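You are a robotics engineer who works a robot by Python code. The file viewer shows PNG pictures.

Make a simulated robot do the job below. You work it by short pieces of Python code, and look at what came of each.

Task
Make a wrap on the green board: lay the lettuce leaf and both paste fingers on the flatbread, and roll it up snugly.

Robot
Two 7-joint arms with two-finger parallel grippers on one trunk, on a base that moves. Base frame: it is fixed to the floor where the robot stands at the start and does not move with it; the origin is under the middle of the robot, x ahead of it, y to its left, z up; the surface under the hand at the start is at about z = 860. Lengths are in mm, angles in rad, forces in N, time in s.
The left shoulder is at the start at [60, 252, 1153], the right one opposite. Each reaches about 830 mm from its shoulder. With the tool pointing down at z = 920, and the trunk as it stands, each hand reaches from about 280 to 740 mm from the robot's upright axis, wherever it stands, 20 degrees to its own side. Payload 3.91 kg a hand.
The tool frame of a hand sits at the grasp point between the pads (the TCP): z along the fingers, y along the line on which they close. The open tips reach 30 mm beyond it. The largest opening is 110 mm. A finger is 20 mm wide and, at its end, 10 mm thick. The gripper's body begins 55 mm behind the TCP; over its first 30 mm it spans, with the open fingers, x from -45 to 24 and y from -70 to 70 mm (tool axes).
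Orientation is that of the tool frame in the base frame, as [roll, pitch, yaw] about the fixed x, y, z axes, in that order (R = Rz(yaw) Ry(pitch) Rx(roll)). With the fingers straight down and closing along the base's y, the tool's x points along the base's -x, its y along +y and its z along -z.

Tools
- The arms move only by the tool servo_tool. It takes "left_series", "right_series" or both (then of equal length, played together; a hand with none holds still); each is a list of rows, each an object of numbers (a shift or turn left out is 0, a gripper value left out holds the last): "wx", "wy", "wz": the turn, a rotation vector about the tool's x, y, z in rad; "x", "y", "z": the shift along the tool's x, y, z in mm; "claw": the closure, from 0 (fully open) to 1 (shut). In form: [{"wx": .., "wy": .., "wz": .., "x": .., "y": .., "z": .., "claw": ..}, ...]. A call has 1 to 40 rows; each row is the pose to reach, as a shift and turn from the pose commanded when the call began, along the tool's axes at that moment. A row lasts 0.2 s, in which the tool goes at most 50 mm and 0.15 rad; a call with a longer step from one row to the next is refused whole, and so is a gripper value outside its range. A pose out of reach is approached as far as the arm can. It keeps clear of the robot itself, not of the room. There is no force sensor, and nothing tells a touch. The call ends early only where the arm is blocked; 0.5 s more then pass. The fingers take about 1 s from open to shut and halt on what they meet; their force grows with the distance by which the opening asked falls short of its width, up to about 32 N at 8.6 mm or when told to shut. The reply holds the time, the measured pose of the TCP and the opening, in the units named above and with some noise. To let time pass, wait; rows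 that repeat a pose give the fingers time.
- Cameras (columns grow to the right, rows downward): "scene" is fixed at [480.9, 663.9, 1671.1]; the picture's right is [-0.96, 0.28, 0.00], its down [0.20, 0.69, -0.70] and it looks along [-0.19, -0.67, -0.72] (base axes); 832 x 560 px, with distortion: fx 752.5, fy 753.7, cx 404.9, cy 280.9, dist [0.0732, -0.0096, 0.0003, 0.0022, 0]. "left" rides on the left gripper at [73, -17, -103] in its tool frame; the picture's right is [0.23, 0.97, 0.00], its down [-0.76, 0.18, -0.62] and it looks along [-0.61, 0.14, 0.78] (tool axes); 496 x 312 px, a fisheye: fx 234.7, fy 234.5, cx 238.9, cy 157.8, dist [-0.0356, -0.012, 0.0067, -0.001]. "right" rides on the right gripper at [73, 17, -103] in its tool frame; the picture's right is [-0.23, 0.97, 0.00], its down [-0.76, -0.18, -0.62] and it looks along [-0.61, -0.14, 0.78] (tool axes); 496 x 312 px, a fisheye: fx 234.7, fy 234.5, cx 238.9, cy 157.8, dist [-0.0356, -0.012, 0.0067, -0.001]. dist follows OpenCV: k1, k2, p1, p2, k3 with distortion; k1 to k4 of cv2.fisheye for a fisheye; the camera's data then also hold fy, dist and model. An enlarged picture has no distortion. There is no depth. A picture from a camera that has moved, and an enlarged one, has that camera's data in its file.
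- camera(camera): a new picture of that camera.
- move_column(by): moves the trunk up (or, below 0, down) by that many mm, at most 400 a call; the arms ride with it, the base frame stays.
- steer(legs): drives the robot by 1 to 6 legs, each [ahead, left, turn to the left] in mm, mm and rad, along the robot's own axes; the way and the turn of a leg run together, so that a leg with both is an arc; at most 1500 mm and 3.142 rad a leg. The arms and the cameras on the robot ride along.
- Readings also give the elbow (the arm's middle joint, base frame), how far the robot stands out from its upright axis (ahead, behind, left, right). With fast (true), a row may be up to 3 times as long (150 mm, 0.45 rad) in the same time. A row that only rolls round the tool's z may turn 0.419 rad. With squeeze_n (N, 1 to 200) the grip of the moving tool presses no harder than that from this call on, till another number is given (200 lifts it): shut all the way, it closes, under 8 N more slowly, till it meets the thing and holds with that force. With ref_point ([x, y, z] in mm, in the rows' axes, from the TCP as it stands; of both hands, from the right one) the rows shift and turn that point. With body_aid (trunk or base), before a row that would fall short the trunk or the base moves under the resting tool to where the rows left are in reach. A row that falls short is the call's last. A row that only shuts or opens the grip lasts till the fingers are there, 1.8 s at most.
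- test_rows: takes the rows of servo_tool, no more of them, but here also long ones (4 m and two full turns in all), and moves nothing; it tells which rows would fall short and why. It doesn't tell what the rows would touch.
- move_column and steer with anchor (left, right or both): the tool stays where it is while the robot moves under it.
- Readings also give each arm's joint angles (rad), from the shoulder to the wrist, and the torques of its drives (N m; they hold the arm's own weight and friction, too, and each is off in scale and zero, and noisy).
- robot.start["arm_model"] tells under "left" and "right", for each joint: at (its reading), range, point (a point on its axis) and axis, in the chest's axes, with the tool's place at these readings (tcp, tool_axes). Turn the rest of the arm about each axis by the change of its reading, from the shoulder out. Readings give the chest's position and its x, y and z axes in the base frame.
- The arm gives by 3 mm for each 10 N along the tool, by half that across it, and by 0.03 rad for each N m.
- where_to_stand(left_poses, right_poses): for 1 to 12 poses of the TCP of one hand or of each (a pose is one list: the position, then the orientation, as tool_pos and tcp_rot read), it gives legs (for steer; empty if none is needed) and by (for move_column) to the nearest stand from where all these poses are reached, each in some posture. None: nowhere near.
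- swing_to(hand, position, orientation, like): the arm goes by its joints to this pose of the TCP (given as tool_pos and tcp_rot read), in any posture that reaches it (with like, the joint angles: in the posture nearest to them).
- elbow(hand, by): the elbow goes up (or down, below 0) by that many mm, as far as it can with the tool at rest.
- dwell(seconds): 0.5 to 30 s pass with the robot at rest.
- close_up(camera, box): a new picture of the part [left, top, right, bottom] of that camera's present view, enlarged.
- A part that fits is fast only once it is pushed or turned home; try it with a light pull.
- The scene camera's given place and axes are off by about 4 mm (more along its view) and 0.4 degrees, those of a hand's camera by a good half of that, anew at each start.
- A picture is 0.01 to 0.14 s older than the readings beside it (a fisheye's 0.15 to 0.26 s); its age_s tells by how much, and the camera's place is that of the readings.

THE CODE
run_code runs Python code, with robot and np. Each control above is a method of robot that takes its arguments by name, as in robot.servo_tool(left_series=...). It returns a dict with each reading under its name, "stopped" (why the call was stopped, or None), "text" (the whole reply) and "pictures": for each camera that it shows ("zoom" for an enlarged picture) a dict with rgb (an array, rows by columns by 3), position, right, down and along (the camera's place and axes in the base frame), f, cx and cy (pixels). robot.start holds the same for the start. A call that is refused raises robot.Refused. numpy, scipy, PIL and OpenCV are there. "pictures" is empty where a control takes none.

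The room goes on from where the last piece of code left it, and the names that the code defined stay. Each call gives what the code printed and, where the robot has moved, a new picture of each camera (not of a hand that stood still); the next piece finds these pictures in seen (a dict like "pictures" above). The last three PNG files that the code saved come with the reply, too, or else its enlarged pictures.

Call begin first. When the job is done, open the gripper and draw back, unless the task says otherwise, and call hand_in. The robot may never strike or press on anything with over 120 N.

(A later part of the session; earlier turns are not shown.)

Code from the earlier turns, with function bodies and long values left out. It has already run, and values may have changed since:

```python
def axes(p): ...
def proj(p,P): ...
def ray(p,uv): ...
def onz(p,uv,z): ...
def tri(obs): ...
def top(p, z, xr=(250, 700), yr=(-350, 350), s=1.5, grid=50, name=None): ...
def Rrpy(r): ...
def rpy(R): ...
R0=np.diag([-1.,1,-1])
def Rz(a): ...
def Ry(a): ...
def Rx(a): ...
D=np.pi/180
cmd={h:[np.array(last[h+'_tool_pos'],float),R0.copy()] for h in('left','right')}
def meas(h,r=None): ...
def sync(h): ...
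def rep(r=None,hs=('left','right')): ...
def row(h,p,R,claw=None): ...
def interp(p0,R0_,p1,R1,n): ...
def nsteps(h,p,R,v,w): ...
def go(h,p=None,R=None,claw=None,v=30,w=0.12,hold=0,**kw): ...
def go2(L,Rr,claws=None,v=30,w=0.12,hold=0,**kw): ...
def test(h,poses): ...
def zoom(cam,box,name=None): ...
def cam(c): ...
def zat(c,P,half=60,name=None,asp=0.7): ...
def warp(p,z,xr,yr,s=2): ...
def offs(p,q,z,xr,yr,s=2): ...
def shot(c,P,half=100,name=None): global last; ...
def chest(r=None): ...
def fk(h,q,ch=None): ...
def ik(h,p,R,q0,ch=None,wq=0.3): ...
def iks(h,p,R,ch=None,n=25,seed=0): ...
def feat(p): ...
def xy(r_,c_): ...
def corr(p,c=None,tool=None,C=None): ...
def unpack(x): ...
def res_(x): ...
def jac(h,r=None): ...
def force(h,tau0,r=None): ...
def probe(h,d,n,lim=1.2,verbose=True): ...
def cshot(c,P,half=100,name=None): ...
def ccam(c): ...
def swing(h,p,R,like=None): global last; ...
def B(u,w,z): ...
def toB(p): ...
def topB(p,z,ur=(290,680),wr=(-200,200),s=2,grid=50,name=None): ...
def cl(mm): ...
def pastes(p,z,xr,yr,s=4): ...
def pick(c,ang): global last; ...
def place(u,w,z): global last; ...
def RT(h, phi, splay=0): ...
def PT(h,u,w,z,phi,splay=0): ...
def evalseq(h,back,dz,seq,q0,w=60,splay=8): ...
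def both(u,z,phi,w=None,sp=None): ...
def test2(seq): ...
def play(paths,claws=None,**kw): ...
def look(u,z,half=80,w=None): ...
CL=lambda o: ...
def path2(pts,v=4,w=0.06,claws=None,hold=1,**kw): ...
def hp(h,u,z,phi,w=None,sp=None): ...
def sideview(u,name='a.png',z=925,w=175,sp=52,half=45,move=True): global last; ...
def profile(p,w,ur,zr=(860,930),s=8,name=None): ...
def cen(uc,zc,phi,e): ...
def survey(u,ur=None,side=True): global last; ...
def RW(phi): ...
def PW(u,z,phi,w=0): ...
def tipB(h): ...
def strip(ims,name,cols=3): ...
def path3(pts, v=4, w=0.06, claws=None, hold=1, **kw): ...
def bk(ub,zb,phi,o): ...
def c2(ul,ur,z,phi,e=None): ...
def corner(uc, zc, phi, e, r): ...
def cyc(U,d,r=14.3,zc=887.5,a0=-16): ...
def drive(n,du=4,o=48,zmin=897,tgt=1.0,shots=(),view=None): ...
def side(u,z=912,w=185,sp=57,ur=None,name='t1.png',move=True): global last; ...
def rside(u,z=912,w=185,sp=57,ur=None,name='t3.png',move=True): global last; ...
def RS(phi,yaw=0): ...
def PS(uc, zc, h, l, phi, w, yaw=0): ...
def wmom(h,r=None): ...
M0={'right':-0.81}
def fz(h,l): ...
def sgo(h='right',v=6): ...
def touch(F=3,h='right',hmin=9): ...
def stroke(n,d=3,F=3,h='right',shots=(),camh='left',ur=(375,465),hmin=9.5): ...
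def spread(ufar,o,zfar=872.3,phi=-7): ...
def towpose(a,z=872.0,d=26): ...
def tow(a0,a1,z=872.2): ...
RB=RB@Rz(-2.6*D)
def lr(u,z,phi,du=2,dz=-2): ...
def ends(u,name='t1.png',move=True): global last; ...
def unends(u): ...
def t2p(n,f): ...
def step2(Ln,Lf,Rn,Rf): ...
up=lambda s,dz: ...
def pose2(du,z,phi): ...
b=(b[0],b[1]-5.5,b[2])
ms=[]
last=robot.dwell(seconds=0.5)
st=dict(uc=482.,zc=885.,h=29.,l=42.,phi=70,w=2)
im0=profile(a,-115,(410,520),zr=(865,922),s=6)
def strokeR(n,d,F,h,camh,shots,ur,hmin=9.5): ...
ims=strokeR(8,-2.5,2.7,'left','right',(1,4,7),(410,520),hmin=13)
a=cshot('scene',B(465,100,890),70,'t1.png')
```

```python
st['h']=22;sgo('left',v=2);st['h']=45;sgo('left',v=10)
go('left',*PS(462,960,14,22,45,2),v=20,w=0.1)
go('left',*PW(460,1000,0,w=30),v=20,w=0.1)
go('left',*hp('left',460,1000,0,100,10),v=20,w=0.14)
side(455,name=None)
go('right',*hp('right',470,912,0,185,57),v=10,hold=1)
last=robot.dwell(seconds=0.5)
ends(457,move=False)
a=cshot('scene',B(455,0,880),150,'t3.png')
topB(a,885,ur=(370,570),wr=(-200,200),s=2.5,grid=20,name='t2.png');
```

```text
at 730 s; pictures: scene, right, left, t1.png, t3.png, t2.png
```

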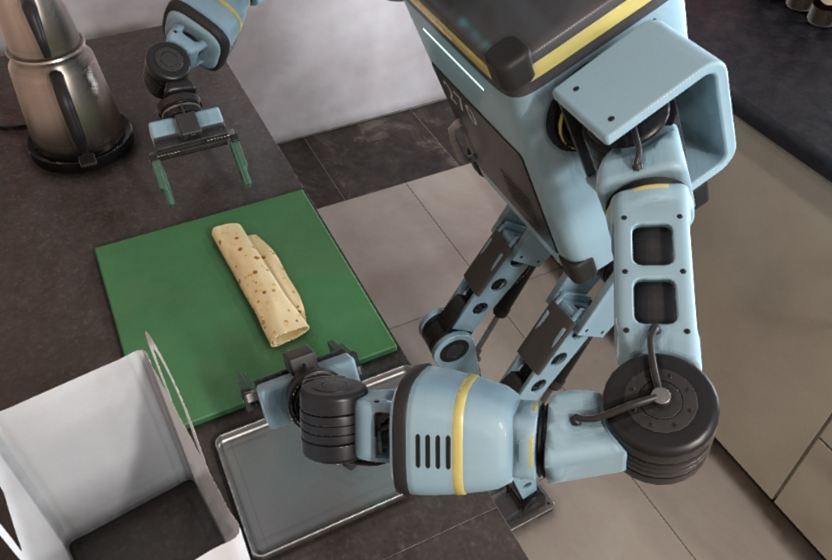

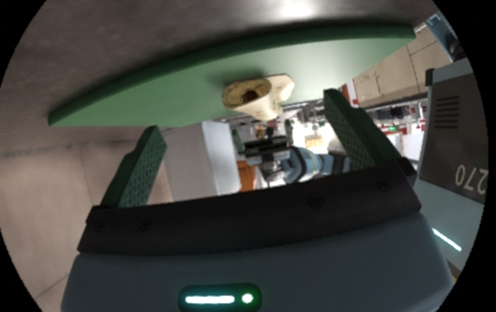

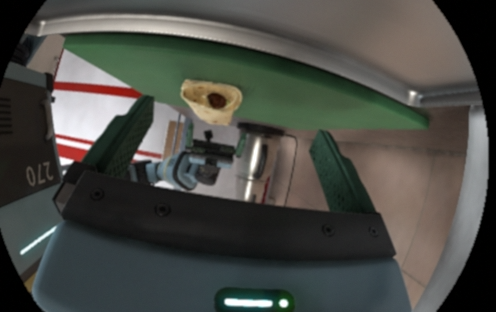

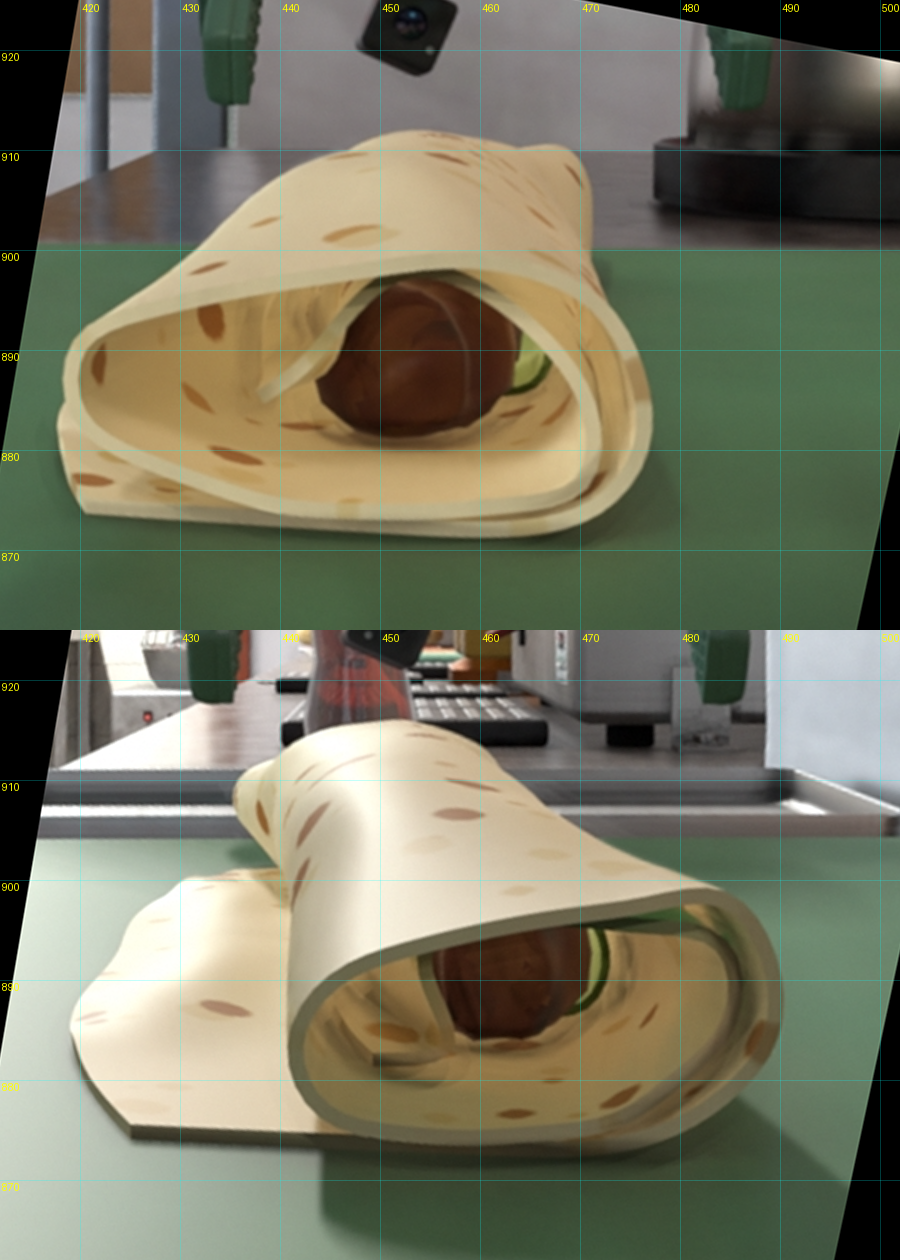

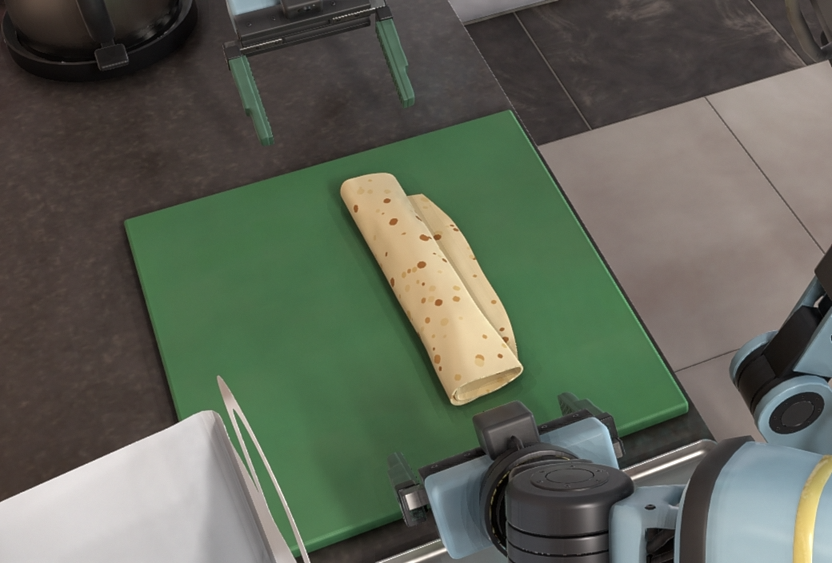

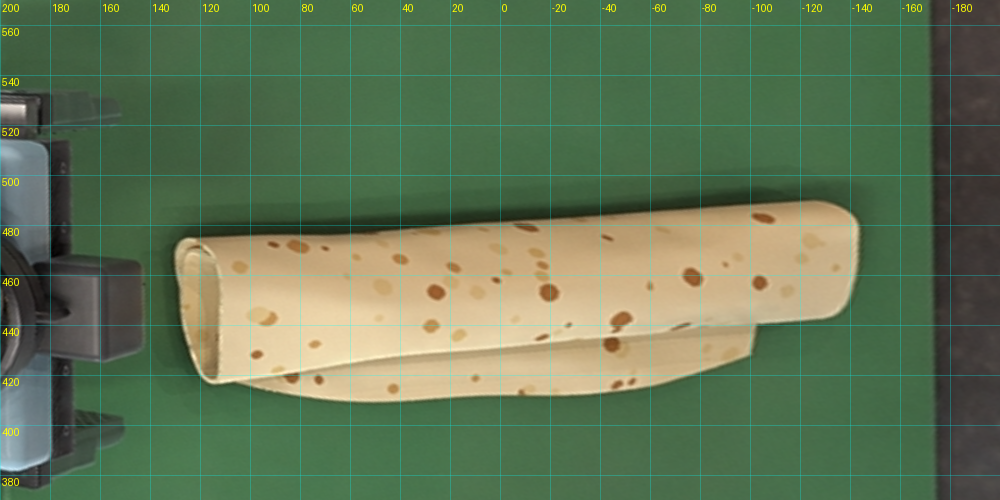

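```python
def spread2(upin,o,phi,z=872.4):
    # near finger's inner bottom edge at u=upin, lowest point 4 mm further out
    return (upin+o/2*np.cos(phi*D), z+0.7+(o/2+4)*np.sin(phi*D), phi)
PL,PR=416.5,422.0
unends(457)
a,b=spread2(PL,3,12),spread2(PR,3,12)
go2(hp('left',a[0]-3,935,12),hp('right',b[0]-3,935,12),claws={'left':cl(3),'right':cl(3)},v=20,w=0.1,squeeze_n=200,hold=3)
path3([((a[0]-3,900,12),(b[0]-3,900,12)),((a[0]-1,880,12),(b[0]-1,880,12))],v=6)
last=robot.dwell(seconds=0.5)
print(tipB('left'),tipB('right'),last['left_opening'],last['right_opening'])
look(435,880,60)
a=cshot('scene',B(435,80,885),60,'t1.png')
```

```text
[417.41432454  48.75619653 878.74803099] [421.61214156 -49.13812791 878.97889742] 2.6 4.4
at 737 s; pictures: scene, right, left, h.png, t1.png
```

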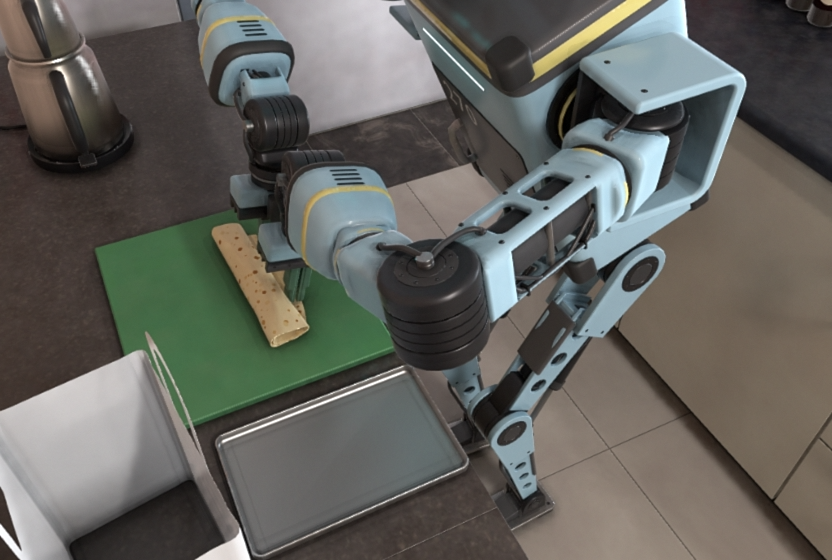

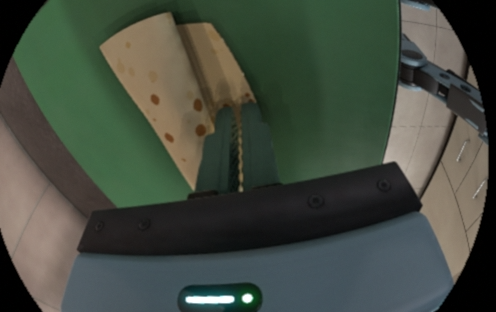

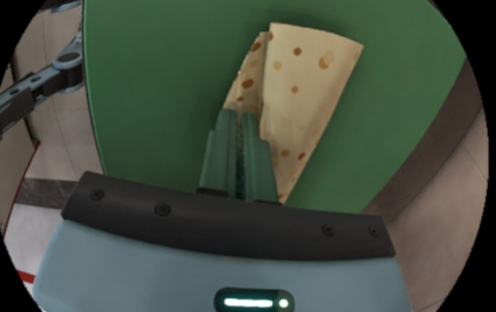

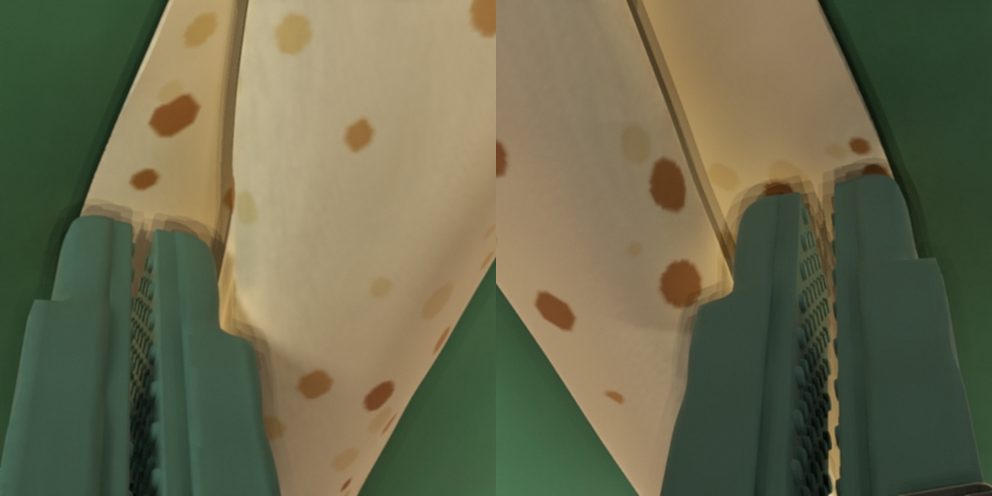

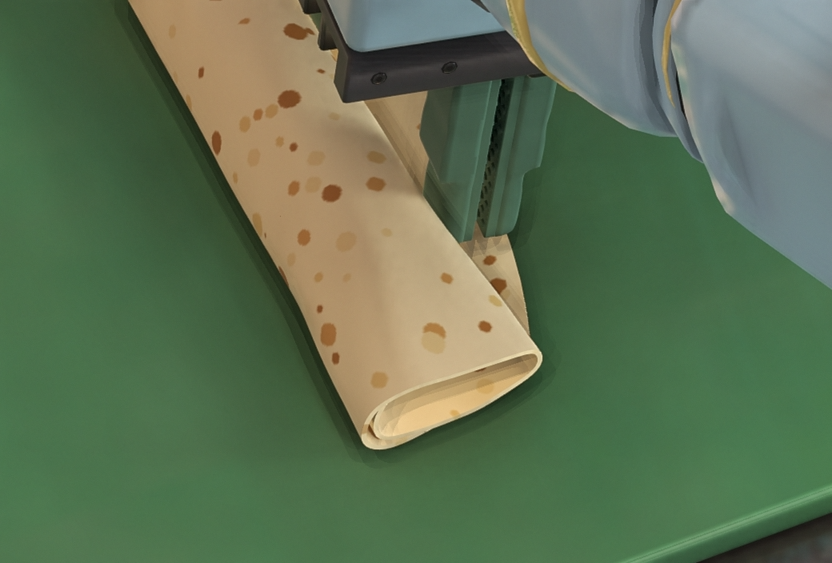

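```python
PL,PR=417.5,423.5
path3([(spread2(PL,3,12),spread2(PR,4,12))],v=2)
print(tipB('left'),tipB('right'))
def sp2(o,phi,oR=None,z=872.4):
    oR=o if oR is None else oR
    return (spread2(PL,o,phi,z),spread2(PR,oR,phi,z),(o,oR))
path3([sp2(10.5,15)],v=2.1,w=0.1,hold=0)
path3([sp2(18,18)],v=2.1,w=0.1,hold=1)
last=robot.dwell(seconds=0.5)
print(tipB('left'),tipB('right'),last['left_opening'],last['right_opening'])
look(448,882,65)
a=cshot('scene',B(450,80,885),60,'t1.png')
topB(a,885,ur=(390,510),wr=(0,160),s=5,grid=10,name='t2.png');
```

```text
[418.23857185  48.63924801 875.85414579] [423.72714825 -46.80678242 877.47374073]
[424.08687209  47.6458433  879.83375596] [431.97188602 -47.25991074 879.80404649] 18.2 18.3
at 740 s; pictures: scene, right, left, h.png, t1.png, t2.png
```

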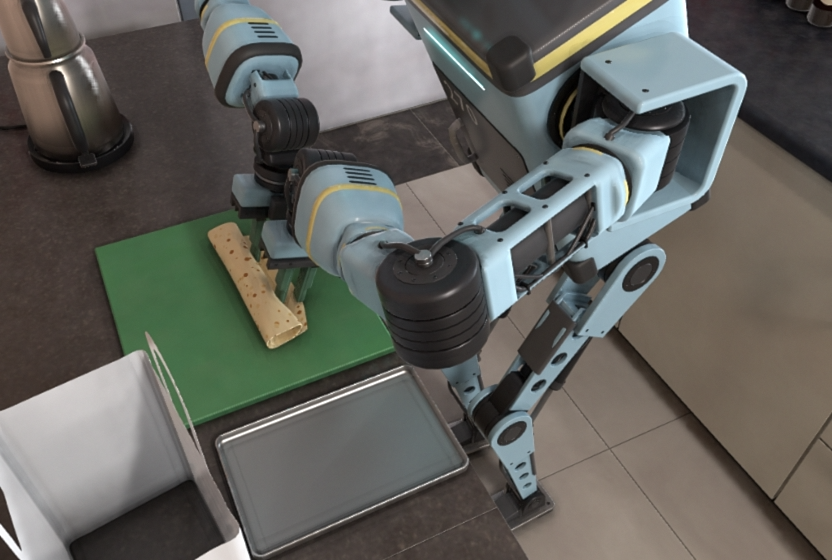

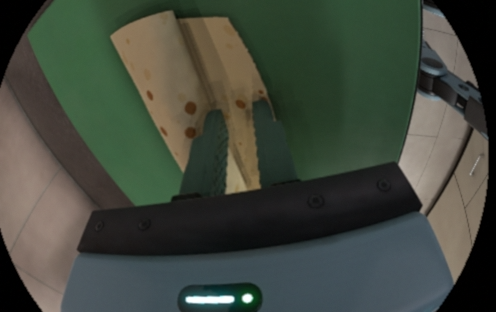

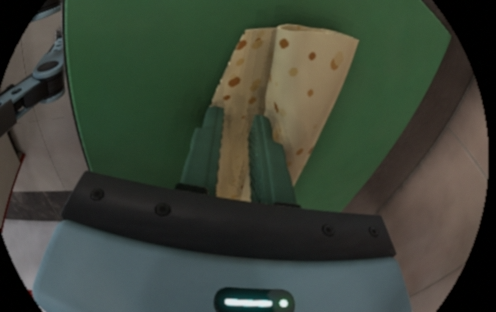

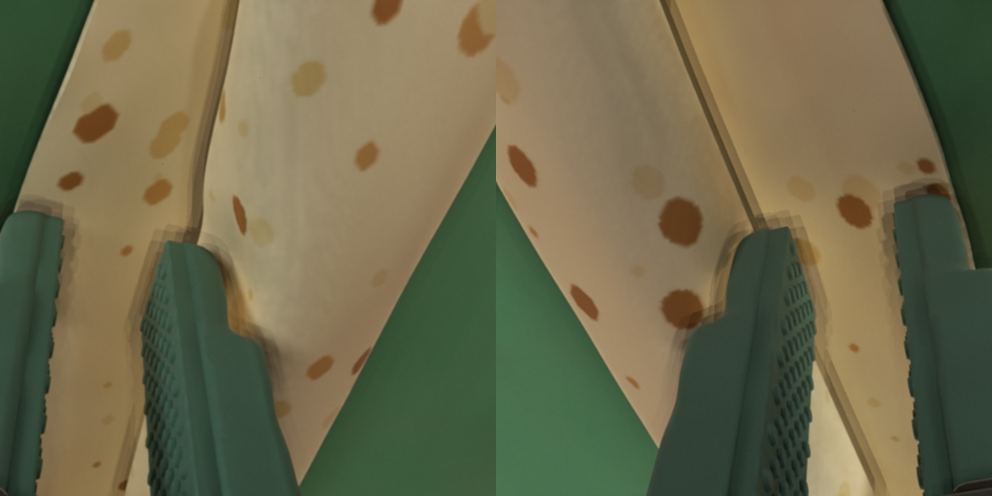

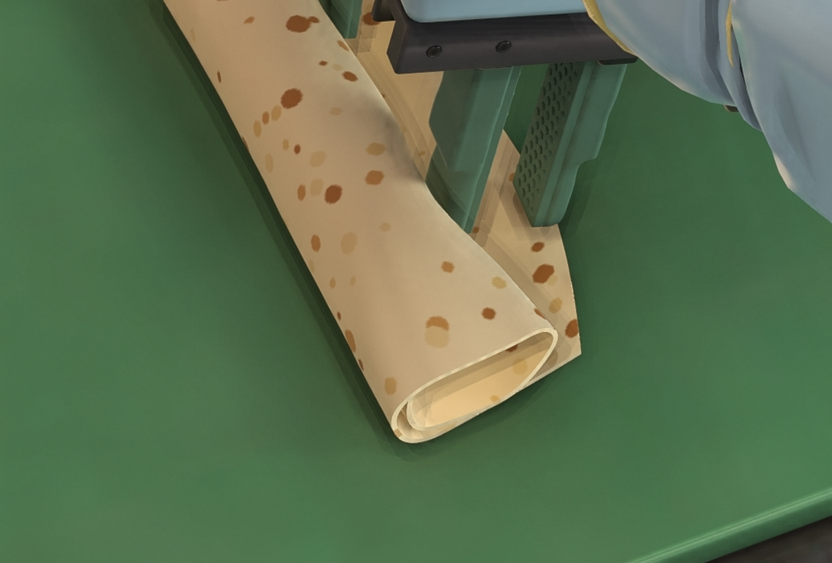

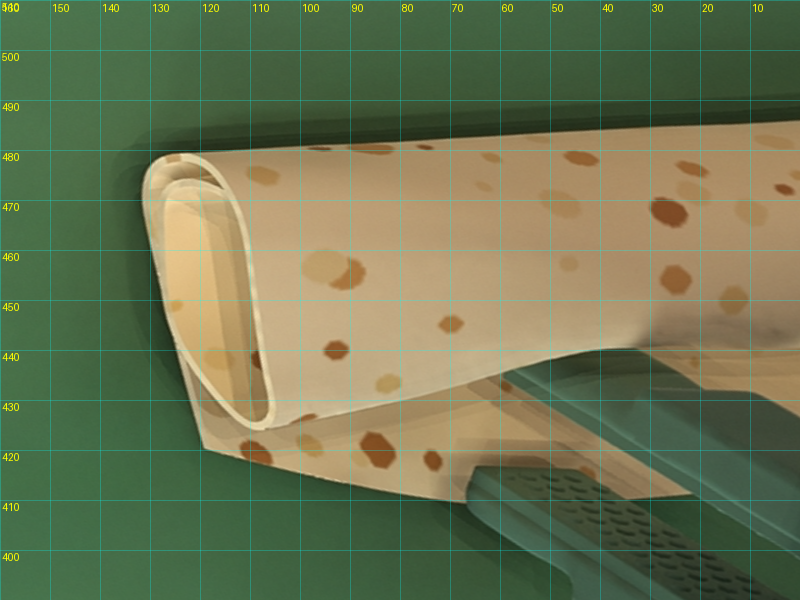

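```python
ims=[]
for o,oR in ((25,24),(32,29)):
    path3([sp2(o,17,oR,z=873.3)],v=2.1,w=0.1,hold=1)
    last=robot.dwell(seconds=0.5)
    print(tipB('left'),tipB('right'),last['left_opening'],last['right_opening'])
    a=cshot('scene',B(455,40,885),90)
    ims.append(topB(a,888,ur=(400,515),wr=(-150,150),s=3.2,grid=10))
strip(ims,'t2.png',1)
look(455,882,65);
```

```text
[427.41231205  47.47754184 879.70863002] [434.62276266 -46.51301531 880.25267581] 24.7 23.6
[432.56218659  47.11314386 881.29121178] [437.58332981 -46.99782677 881.45267581] 31.7 29.1
at 743 s; pictures: scene, right, left, t2.png, h.png
```

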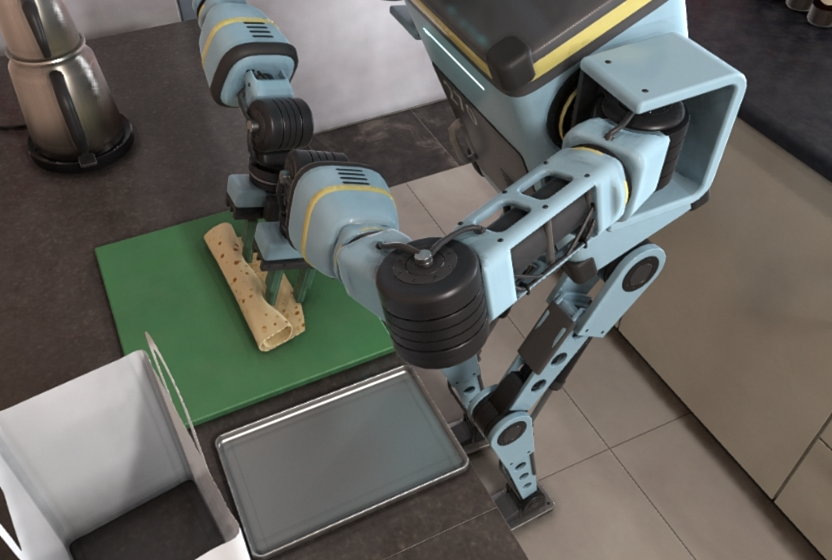

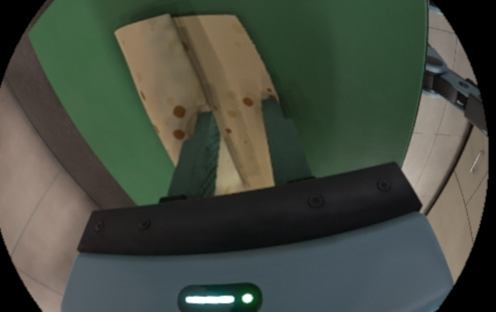

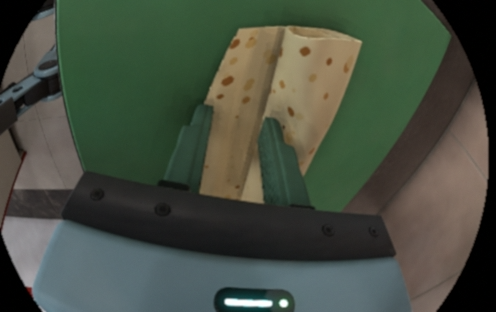

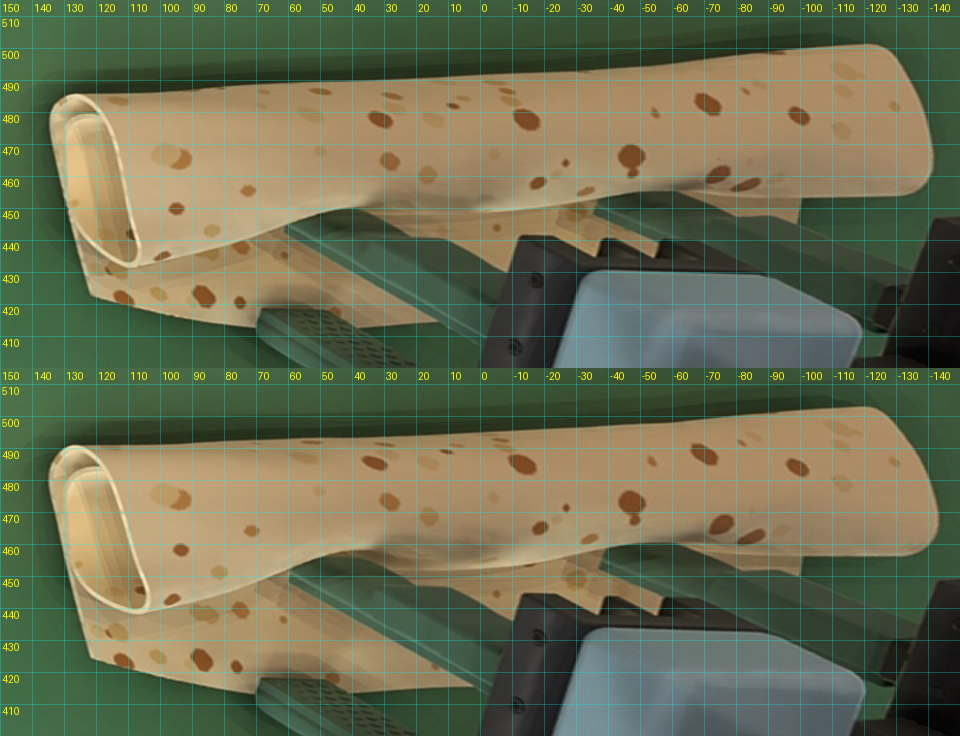

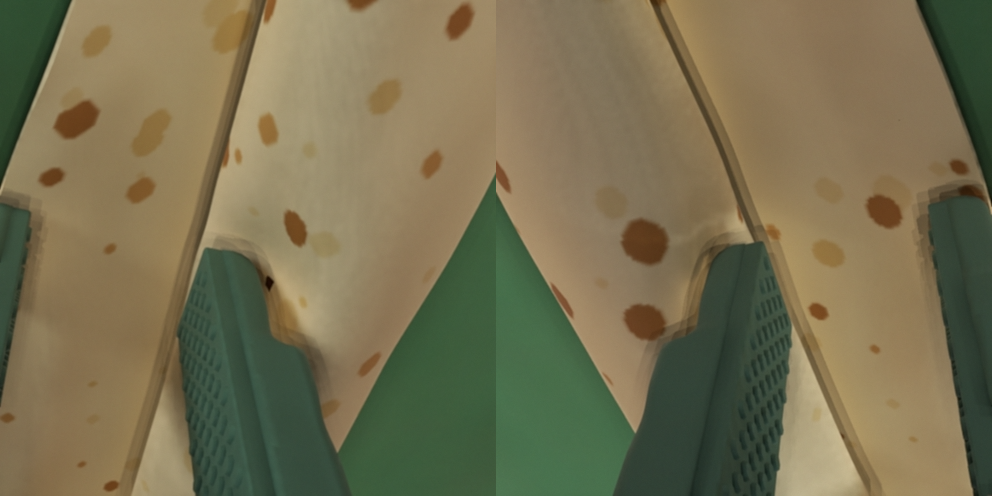

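```python
path3([sp2(20,17,18,z=873.6)],v=2.1,w=0.1,hold=1)
a,b,_=sp2(20,17,18,z=873.6)
path3([((a[0]-3,890,16),(b[0]-3,890,16)),((a[0]-8,945,8),(b[0]-8,945,8))],v=8)
ends(470)
a=cshot('scene',B(465,0,880),150,'t3.png')
topB(a,885,ur=(380,540),wr=(-200,200),s=2.5,grid=20,name='t2.png');
```

```text
at 752 s; pictures: scene, right, left, t1.png, t3.png, t2.png
```

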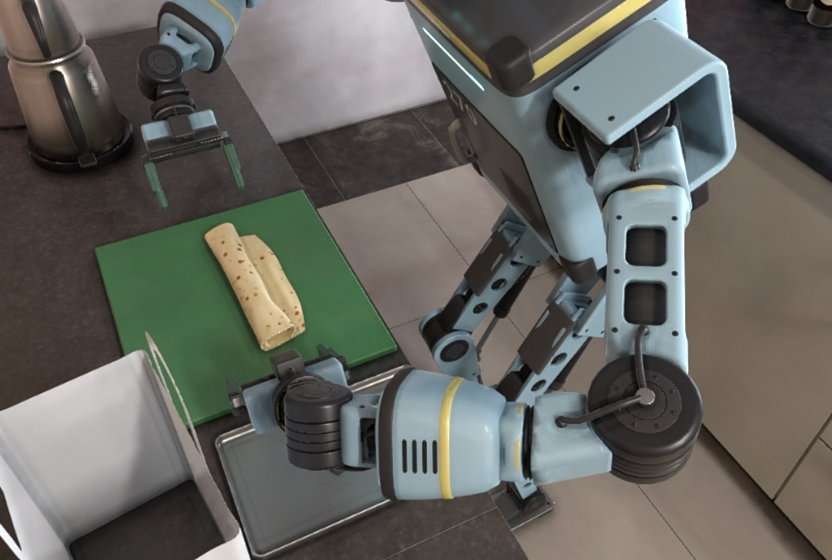

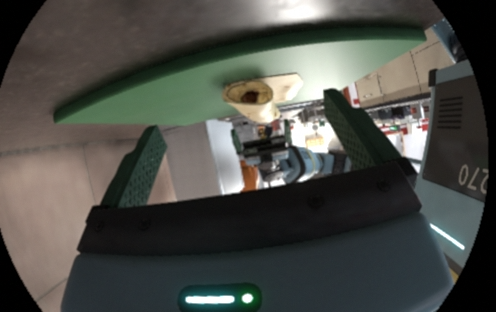

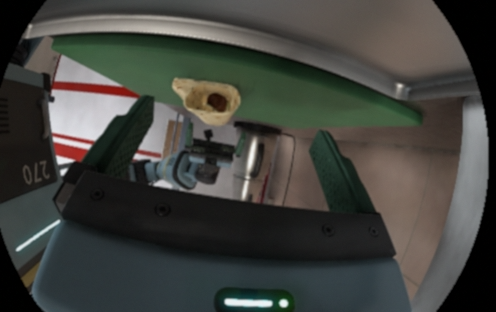

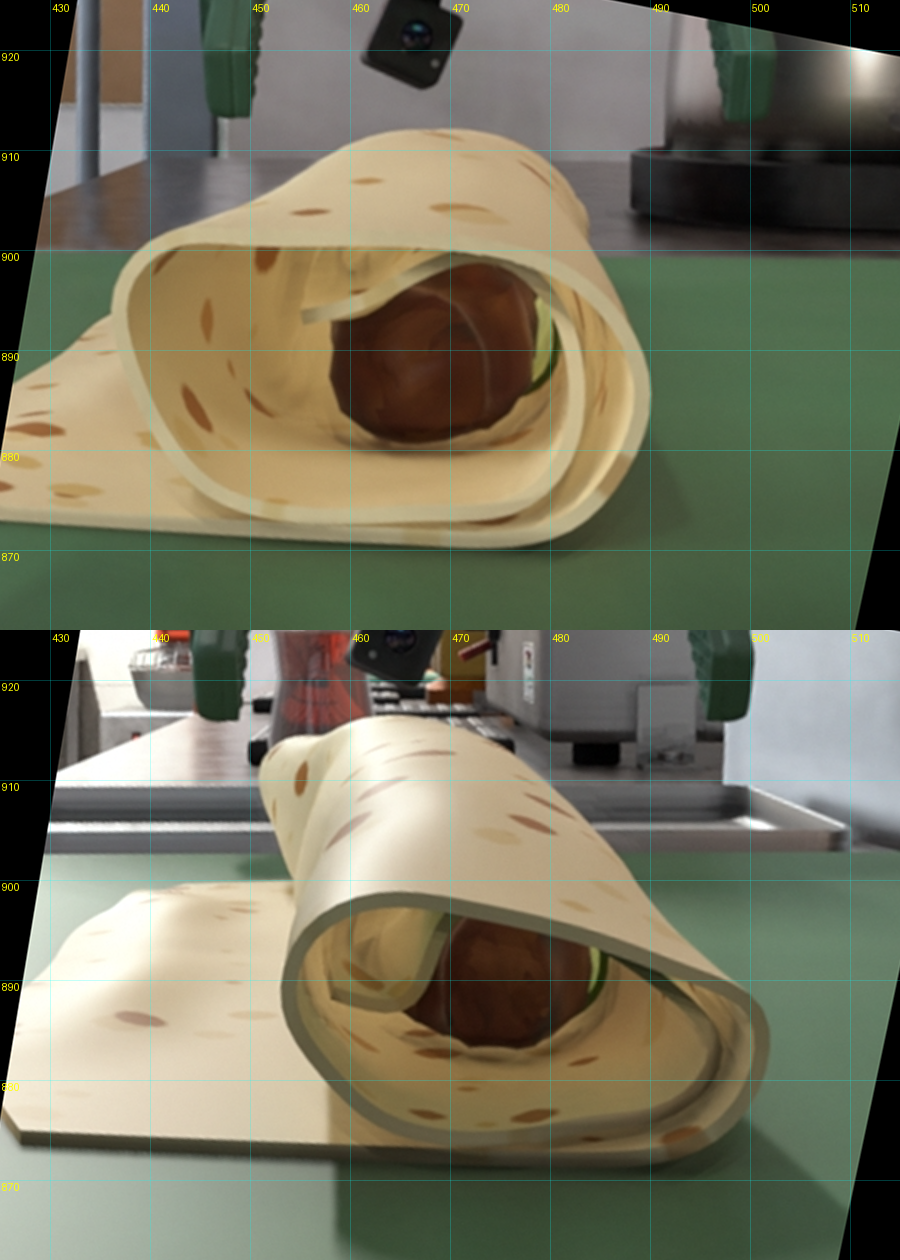

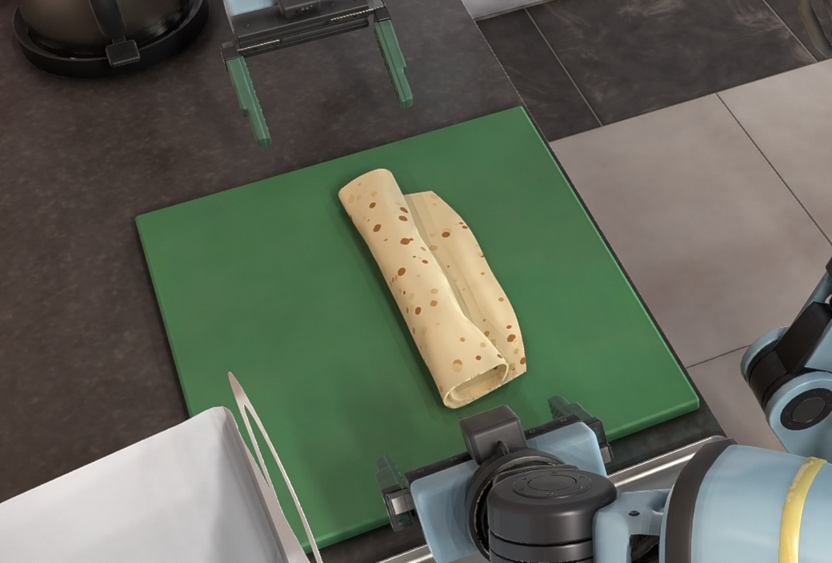

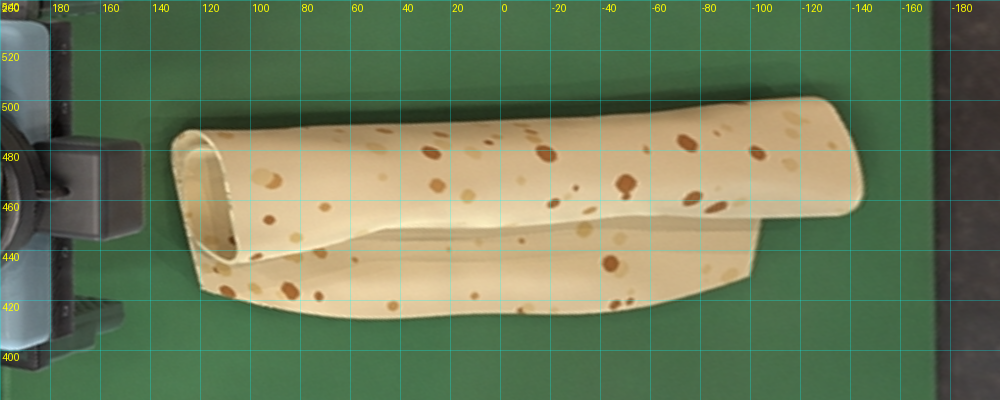

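```python
unends(470)
go2(hp('left',460,1000,0,100,5),hp('right',440,1000,0,240,5),v=25,w=0.1)
for phi in (50,60):
  for uc in (470,430):
    seq=[PS(uc,960,14,0,0,2,270-0),PS(uc,960,14,0,0,2,180+180)][:0]+[(B(uc,2,1000),RS(0,135)),(B(uc,2,1000),RS(0,180)),PS(uc,930,16,2,phi,2,180),PS(uc,886,15,2,phi,2,180),PS(uc-45,886,15,45,phi,2,180)]
    print(phi,uc,test('left',seq))
print(toB([*last['robot x, y, heading'][:2],0]))
```

```text
50 470 every row is in reach
50 430 every row is in reach
60 470 left hand would fall short: row 3, 4 (row 3: joint 6 at its end (1 is at the shoulder); short by 6.0 mm and 0.192 rad; another posture of the arm reaches the last pose; with body_aid the robot looks for a place from which the rows are in reach)
60 430 every row is in reach
[-10.4767437    1.56858655   0.        ]
at 755 s; pictures: scene, right, left
```

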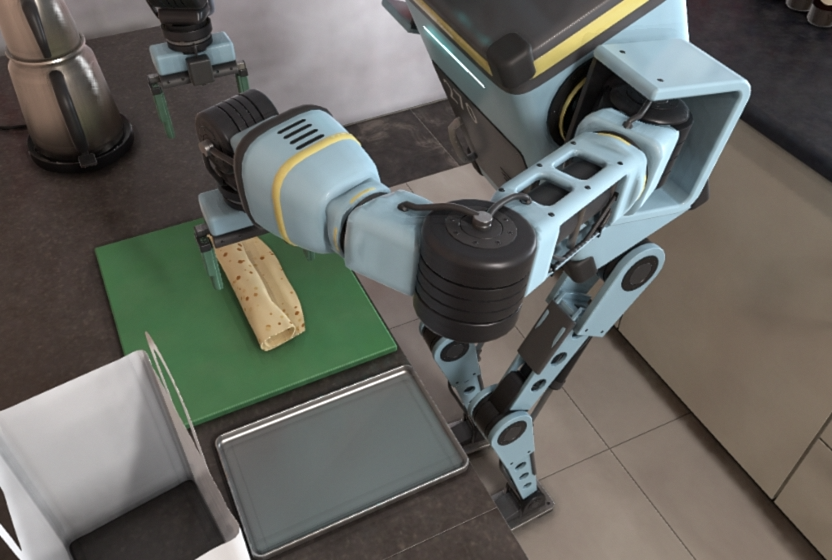

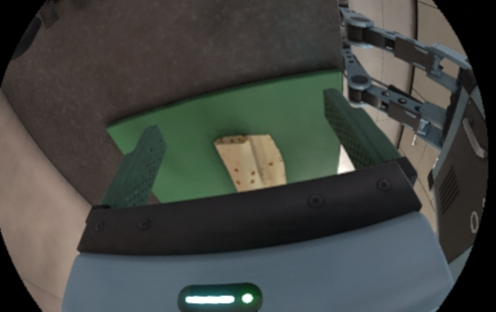

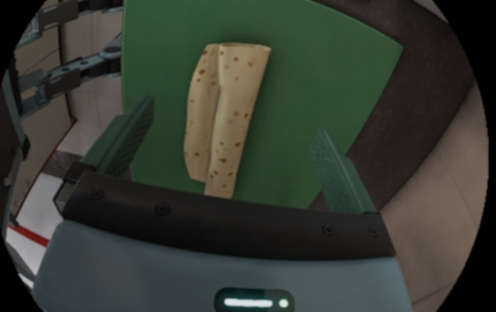

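```python
C0=np.array([471.,3.]);C1=np.array([471.,0.])
def towpose(a,z=872.6,d=42):
    c=C0+(C1-C0)*a/180
    R=RB@Rz(a*D)@Rz(np.pi)@R0
    return B(c[0]-d*np.cos(a*D),c[1]-d*np.sin(a*D),z+30),R
go('right',*hp('right',400,1030,0,260,5),v=25,w=0.1)
go('left',*towpose(3,950),v=20,w=0.14,claw=cl(104))
print(test('left',[towpose(a) for a in range(3,200,20)]))
go('left',*towpose(3,882),v=8,hold=1)
last=robot.dwell(seconds=0.5)
rep(hs=['left'])
cshot('scene',B(440,30,880),90,'t1.png'); cshot('left',B(435,3,880),110,'t3.png');
```

```text
left hand would fall short: row 10 (row 10: joint 7 at its end (1 is at the shoulder); short by 4.0 mm and 2.007 rad; another posture of the arm reaches the last pose; with body_aid the robot looks for a place from which the rows are in reach)
left pos [ 457.4 -142.3  912. ] err [-0.8  0.3  0. ] rerr [-0.002  0.002  0.002] open 103.9 q [ 1.94  0.24 -1.72  1.72  1.51 -1.42 -1.6 ]
at 762 s; pictures: scene, right, left, t1.png, t3.png
```

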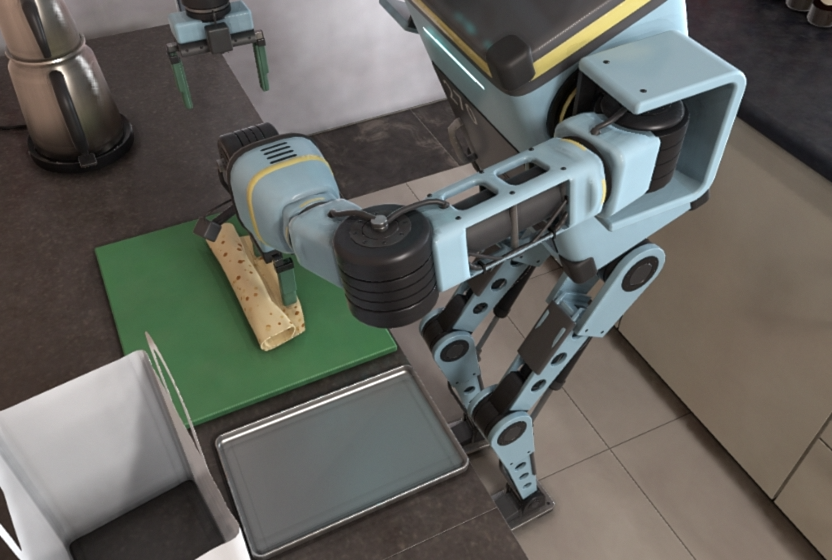

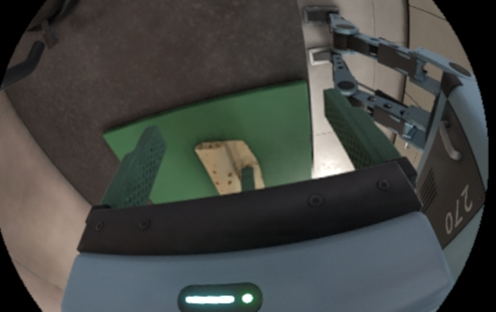

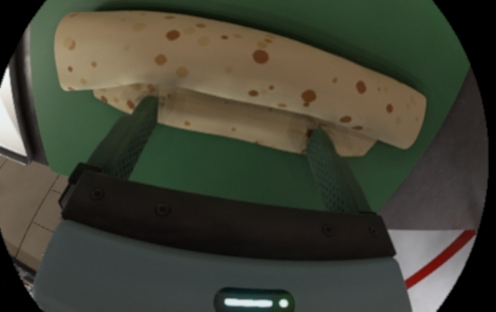

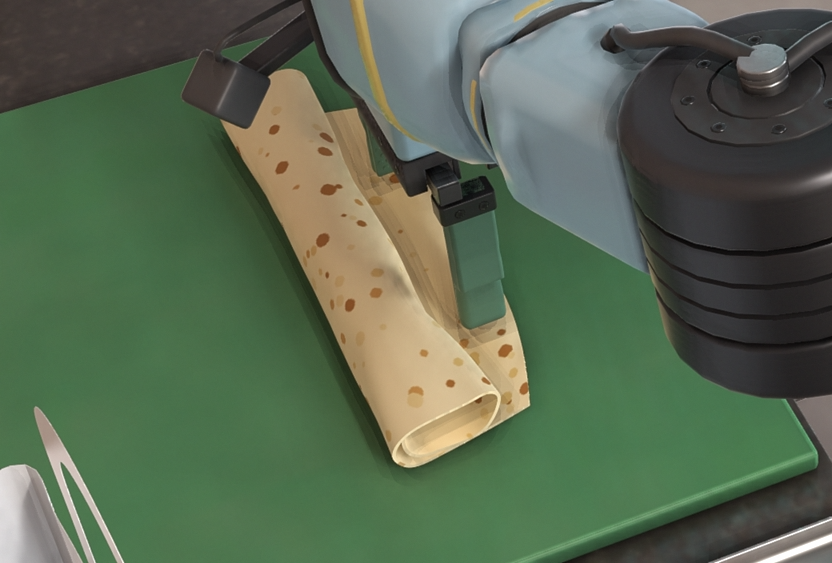

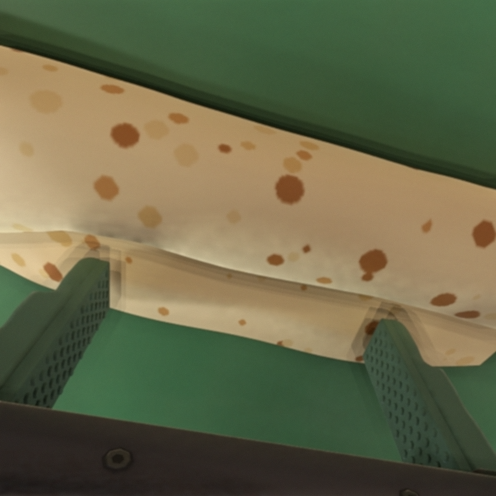

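```python
go('left',*towpose(3,872.6),v=3,hold=1); rep(hs=['left'])
tow(3,33,872.6); tow(33,63,872.6)
cshot('scene',B(470,0,880),150,'t1.png');
```

```text
left pos [ 457.7 -143.4  904. ] err [-0.5 -0.8  1.4] rerr [0.    0.    0.002] open 103.9 q [ 1.92  0.23 -1.73  1.71  1.49 -1.41 -1.6 ]
left pos [ 467.7 -163.5  903.5] err [-0.5 -1.1  0.9] rerr [ 0.002 -0.005 -0.006] open 103.9 q [ 1.91  0.17 -1.72  1.64  1.49 -1.42 -1.09]
left pos [ 485.2 -175.1  903.9] err [-1.4 -0.5  1.3] rerr [ 0.     0.002 -0.004] open 103.9 q [ 1.91  0.12 -1.7   1.53  1.5  -1.43 -0.62]
at 768 s; pictures: scene, left, t1.png
```

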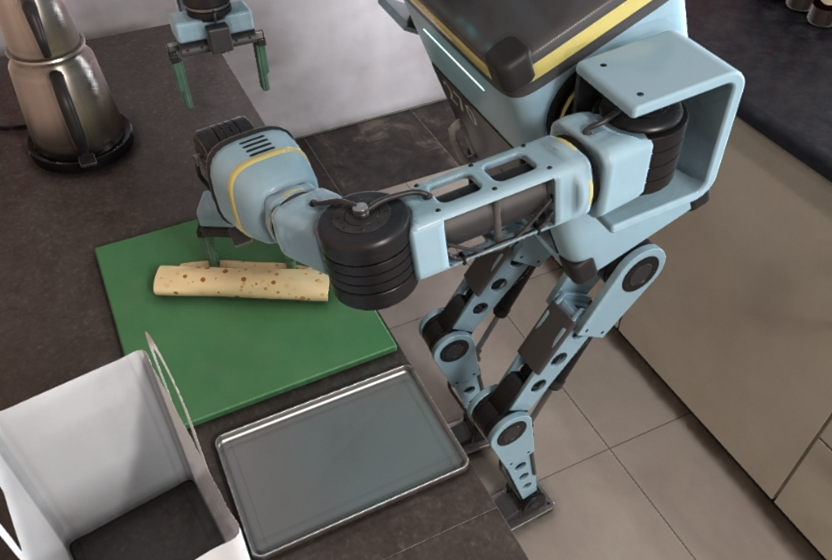

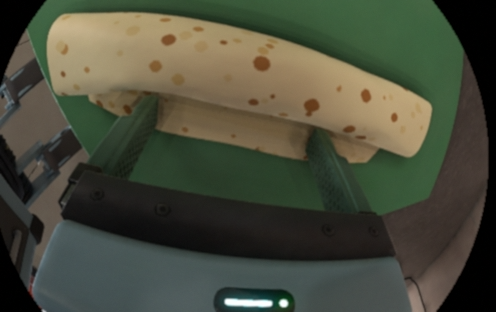

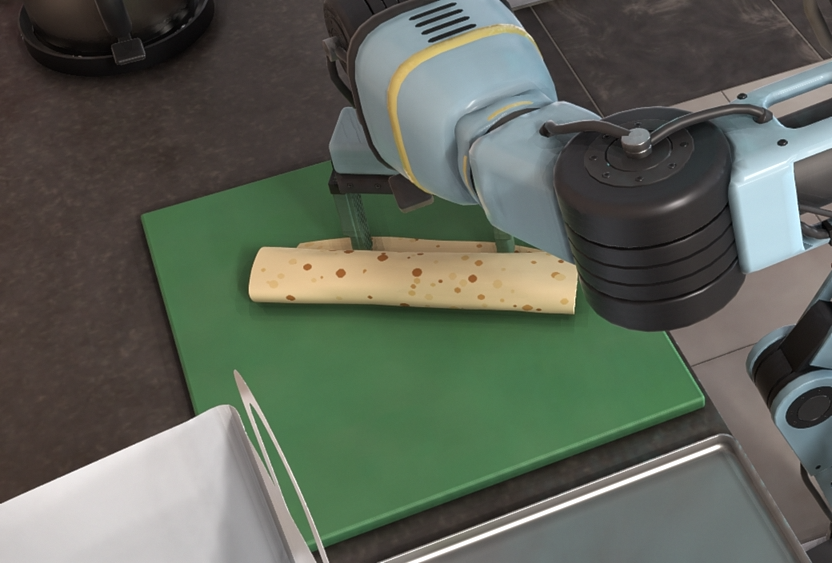

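```python
def towpose(a,z=872.6,d=42):
    c=C0+(C1-C0)*a/180-np.array([40,0])*np.clip((a-100)/80,0,1)
    R=RB@Rz(a*D)@Rz(np.pi)@R0
    return B(c[0]-d*np.cos(a*D),c[1]-d*np.sin(a*D),z+30),R
tow(63,123,872.6); tow(123,180,872.6)
a=cshot('scene',B(440,0,880),150,'t1.png')
topB(a,885,ur=(370,530),wr=(-200,200),s=2.5,grid=20,name='t2.png');
```

```text
left pos [ 516.7 -170.5  903.4] err [ 0.2 -2.   0.8] rerr [ 0.     0.001 -0.003] open 103.9 q [ 1.88  0.09 -1.67  1.4   1.49 -1.45  0.32]
left pos [ 500.7 -137.9  904.3] err [-1.  -1.7  1.7] rerr [-0.001  0.001 -0.005] open 103.9 q [ 1.88  0.2  -1.67  1.53  1.48 -1.45  1.34]
at 776 s; pictures: scene, left, t1.png, t2.png
```

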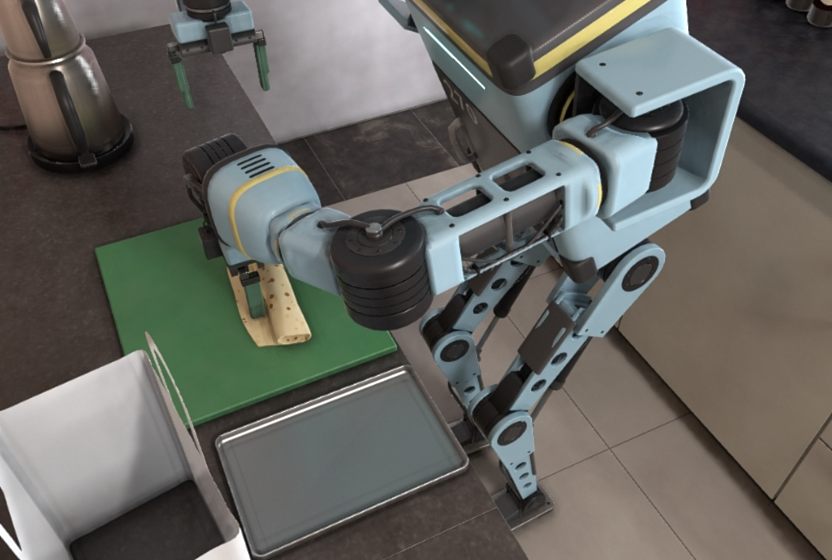

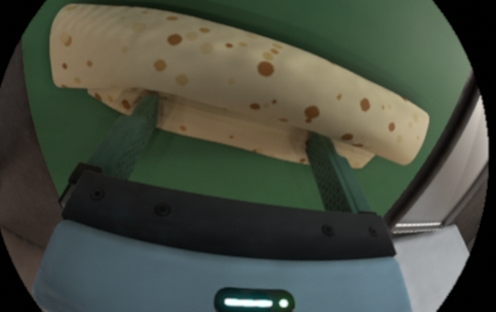

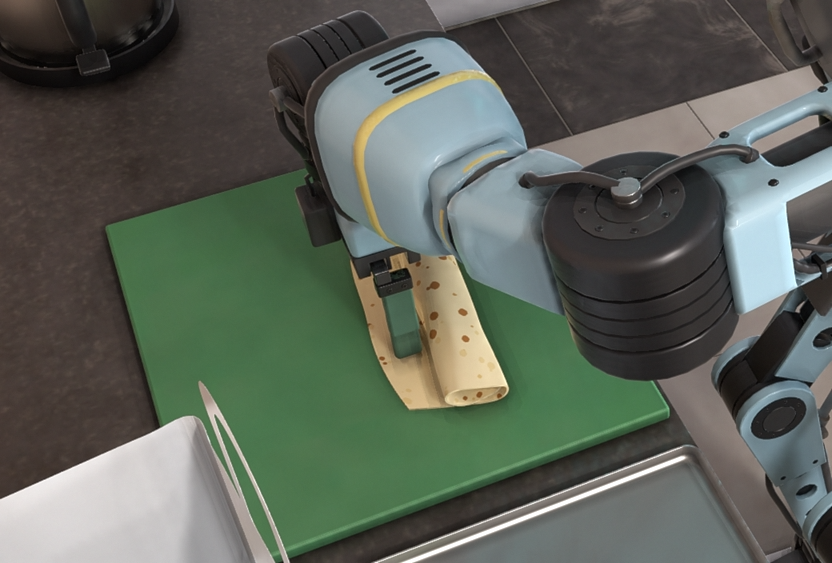

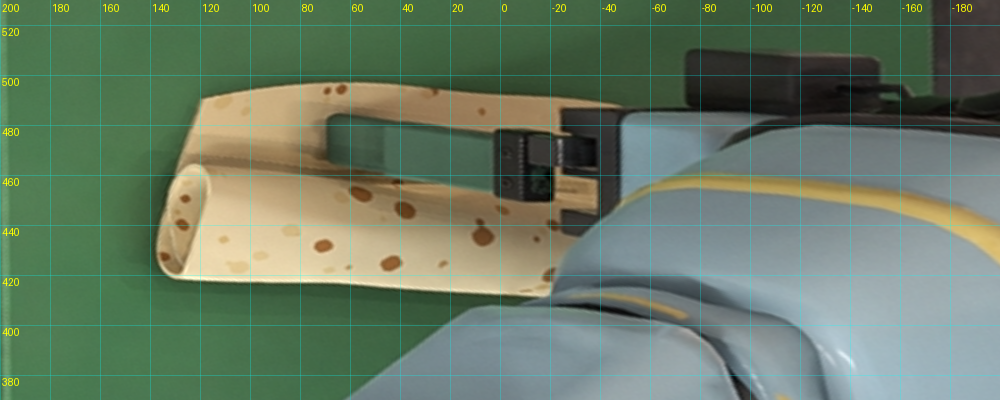

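```python
tow(180,183,872.6)
p,R=cmd['left']
go('left',p+[0,0,10],R,v=4); go('left',p+[0,0,85],R,v=20)
go('left',*hp('left',440,975,0,100,10),v=20,w=0.14)
ends(440)
a=cshot('scene',B(440,0,880),150,'t3.png')
topB(a,885,ur=(370,530),wr=(-200,200),s=2.5,grid=20,name='t2.png');
```

```text
left pos [ 502.  -135.7  903.3] err [ 0.7 -1.6  0.7] rerr [ 0.002 -0.002 -0.008] open 103.9 q [ 1.88  0.21 -1.66  1.54  1.47 -1.45  1.39]
at 788 s; pictures: scene, right, left, t1.png, t3.png, t2.png
```

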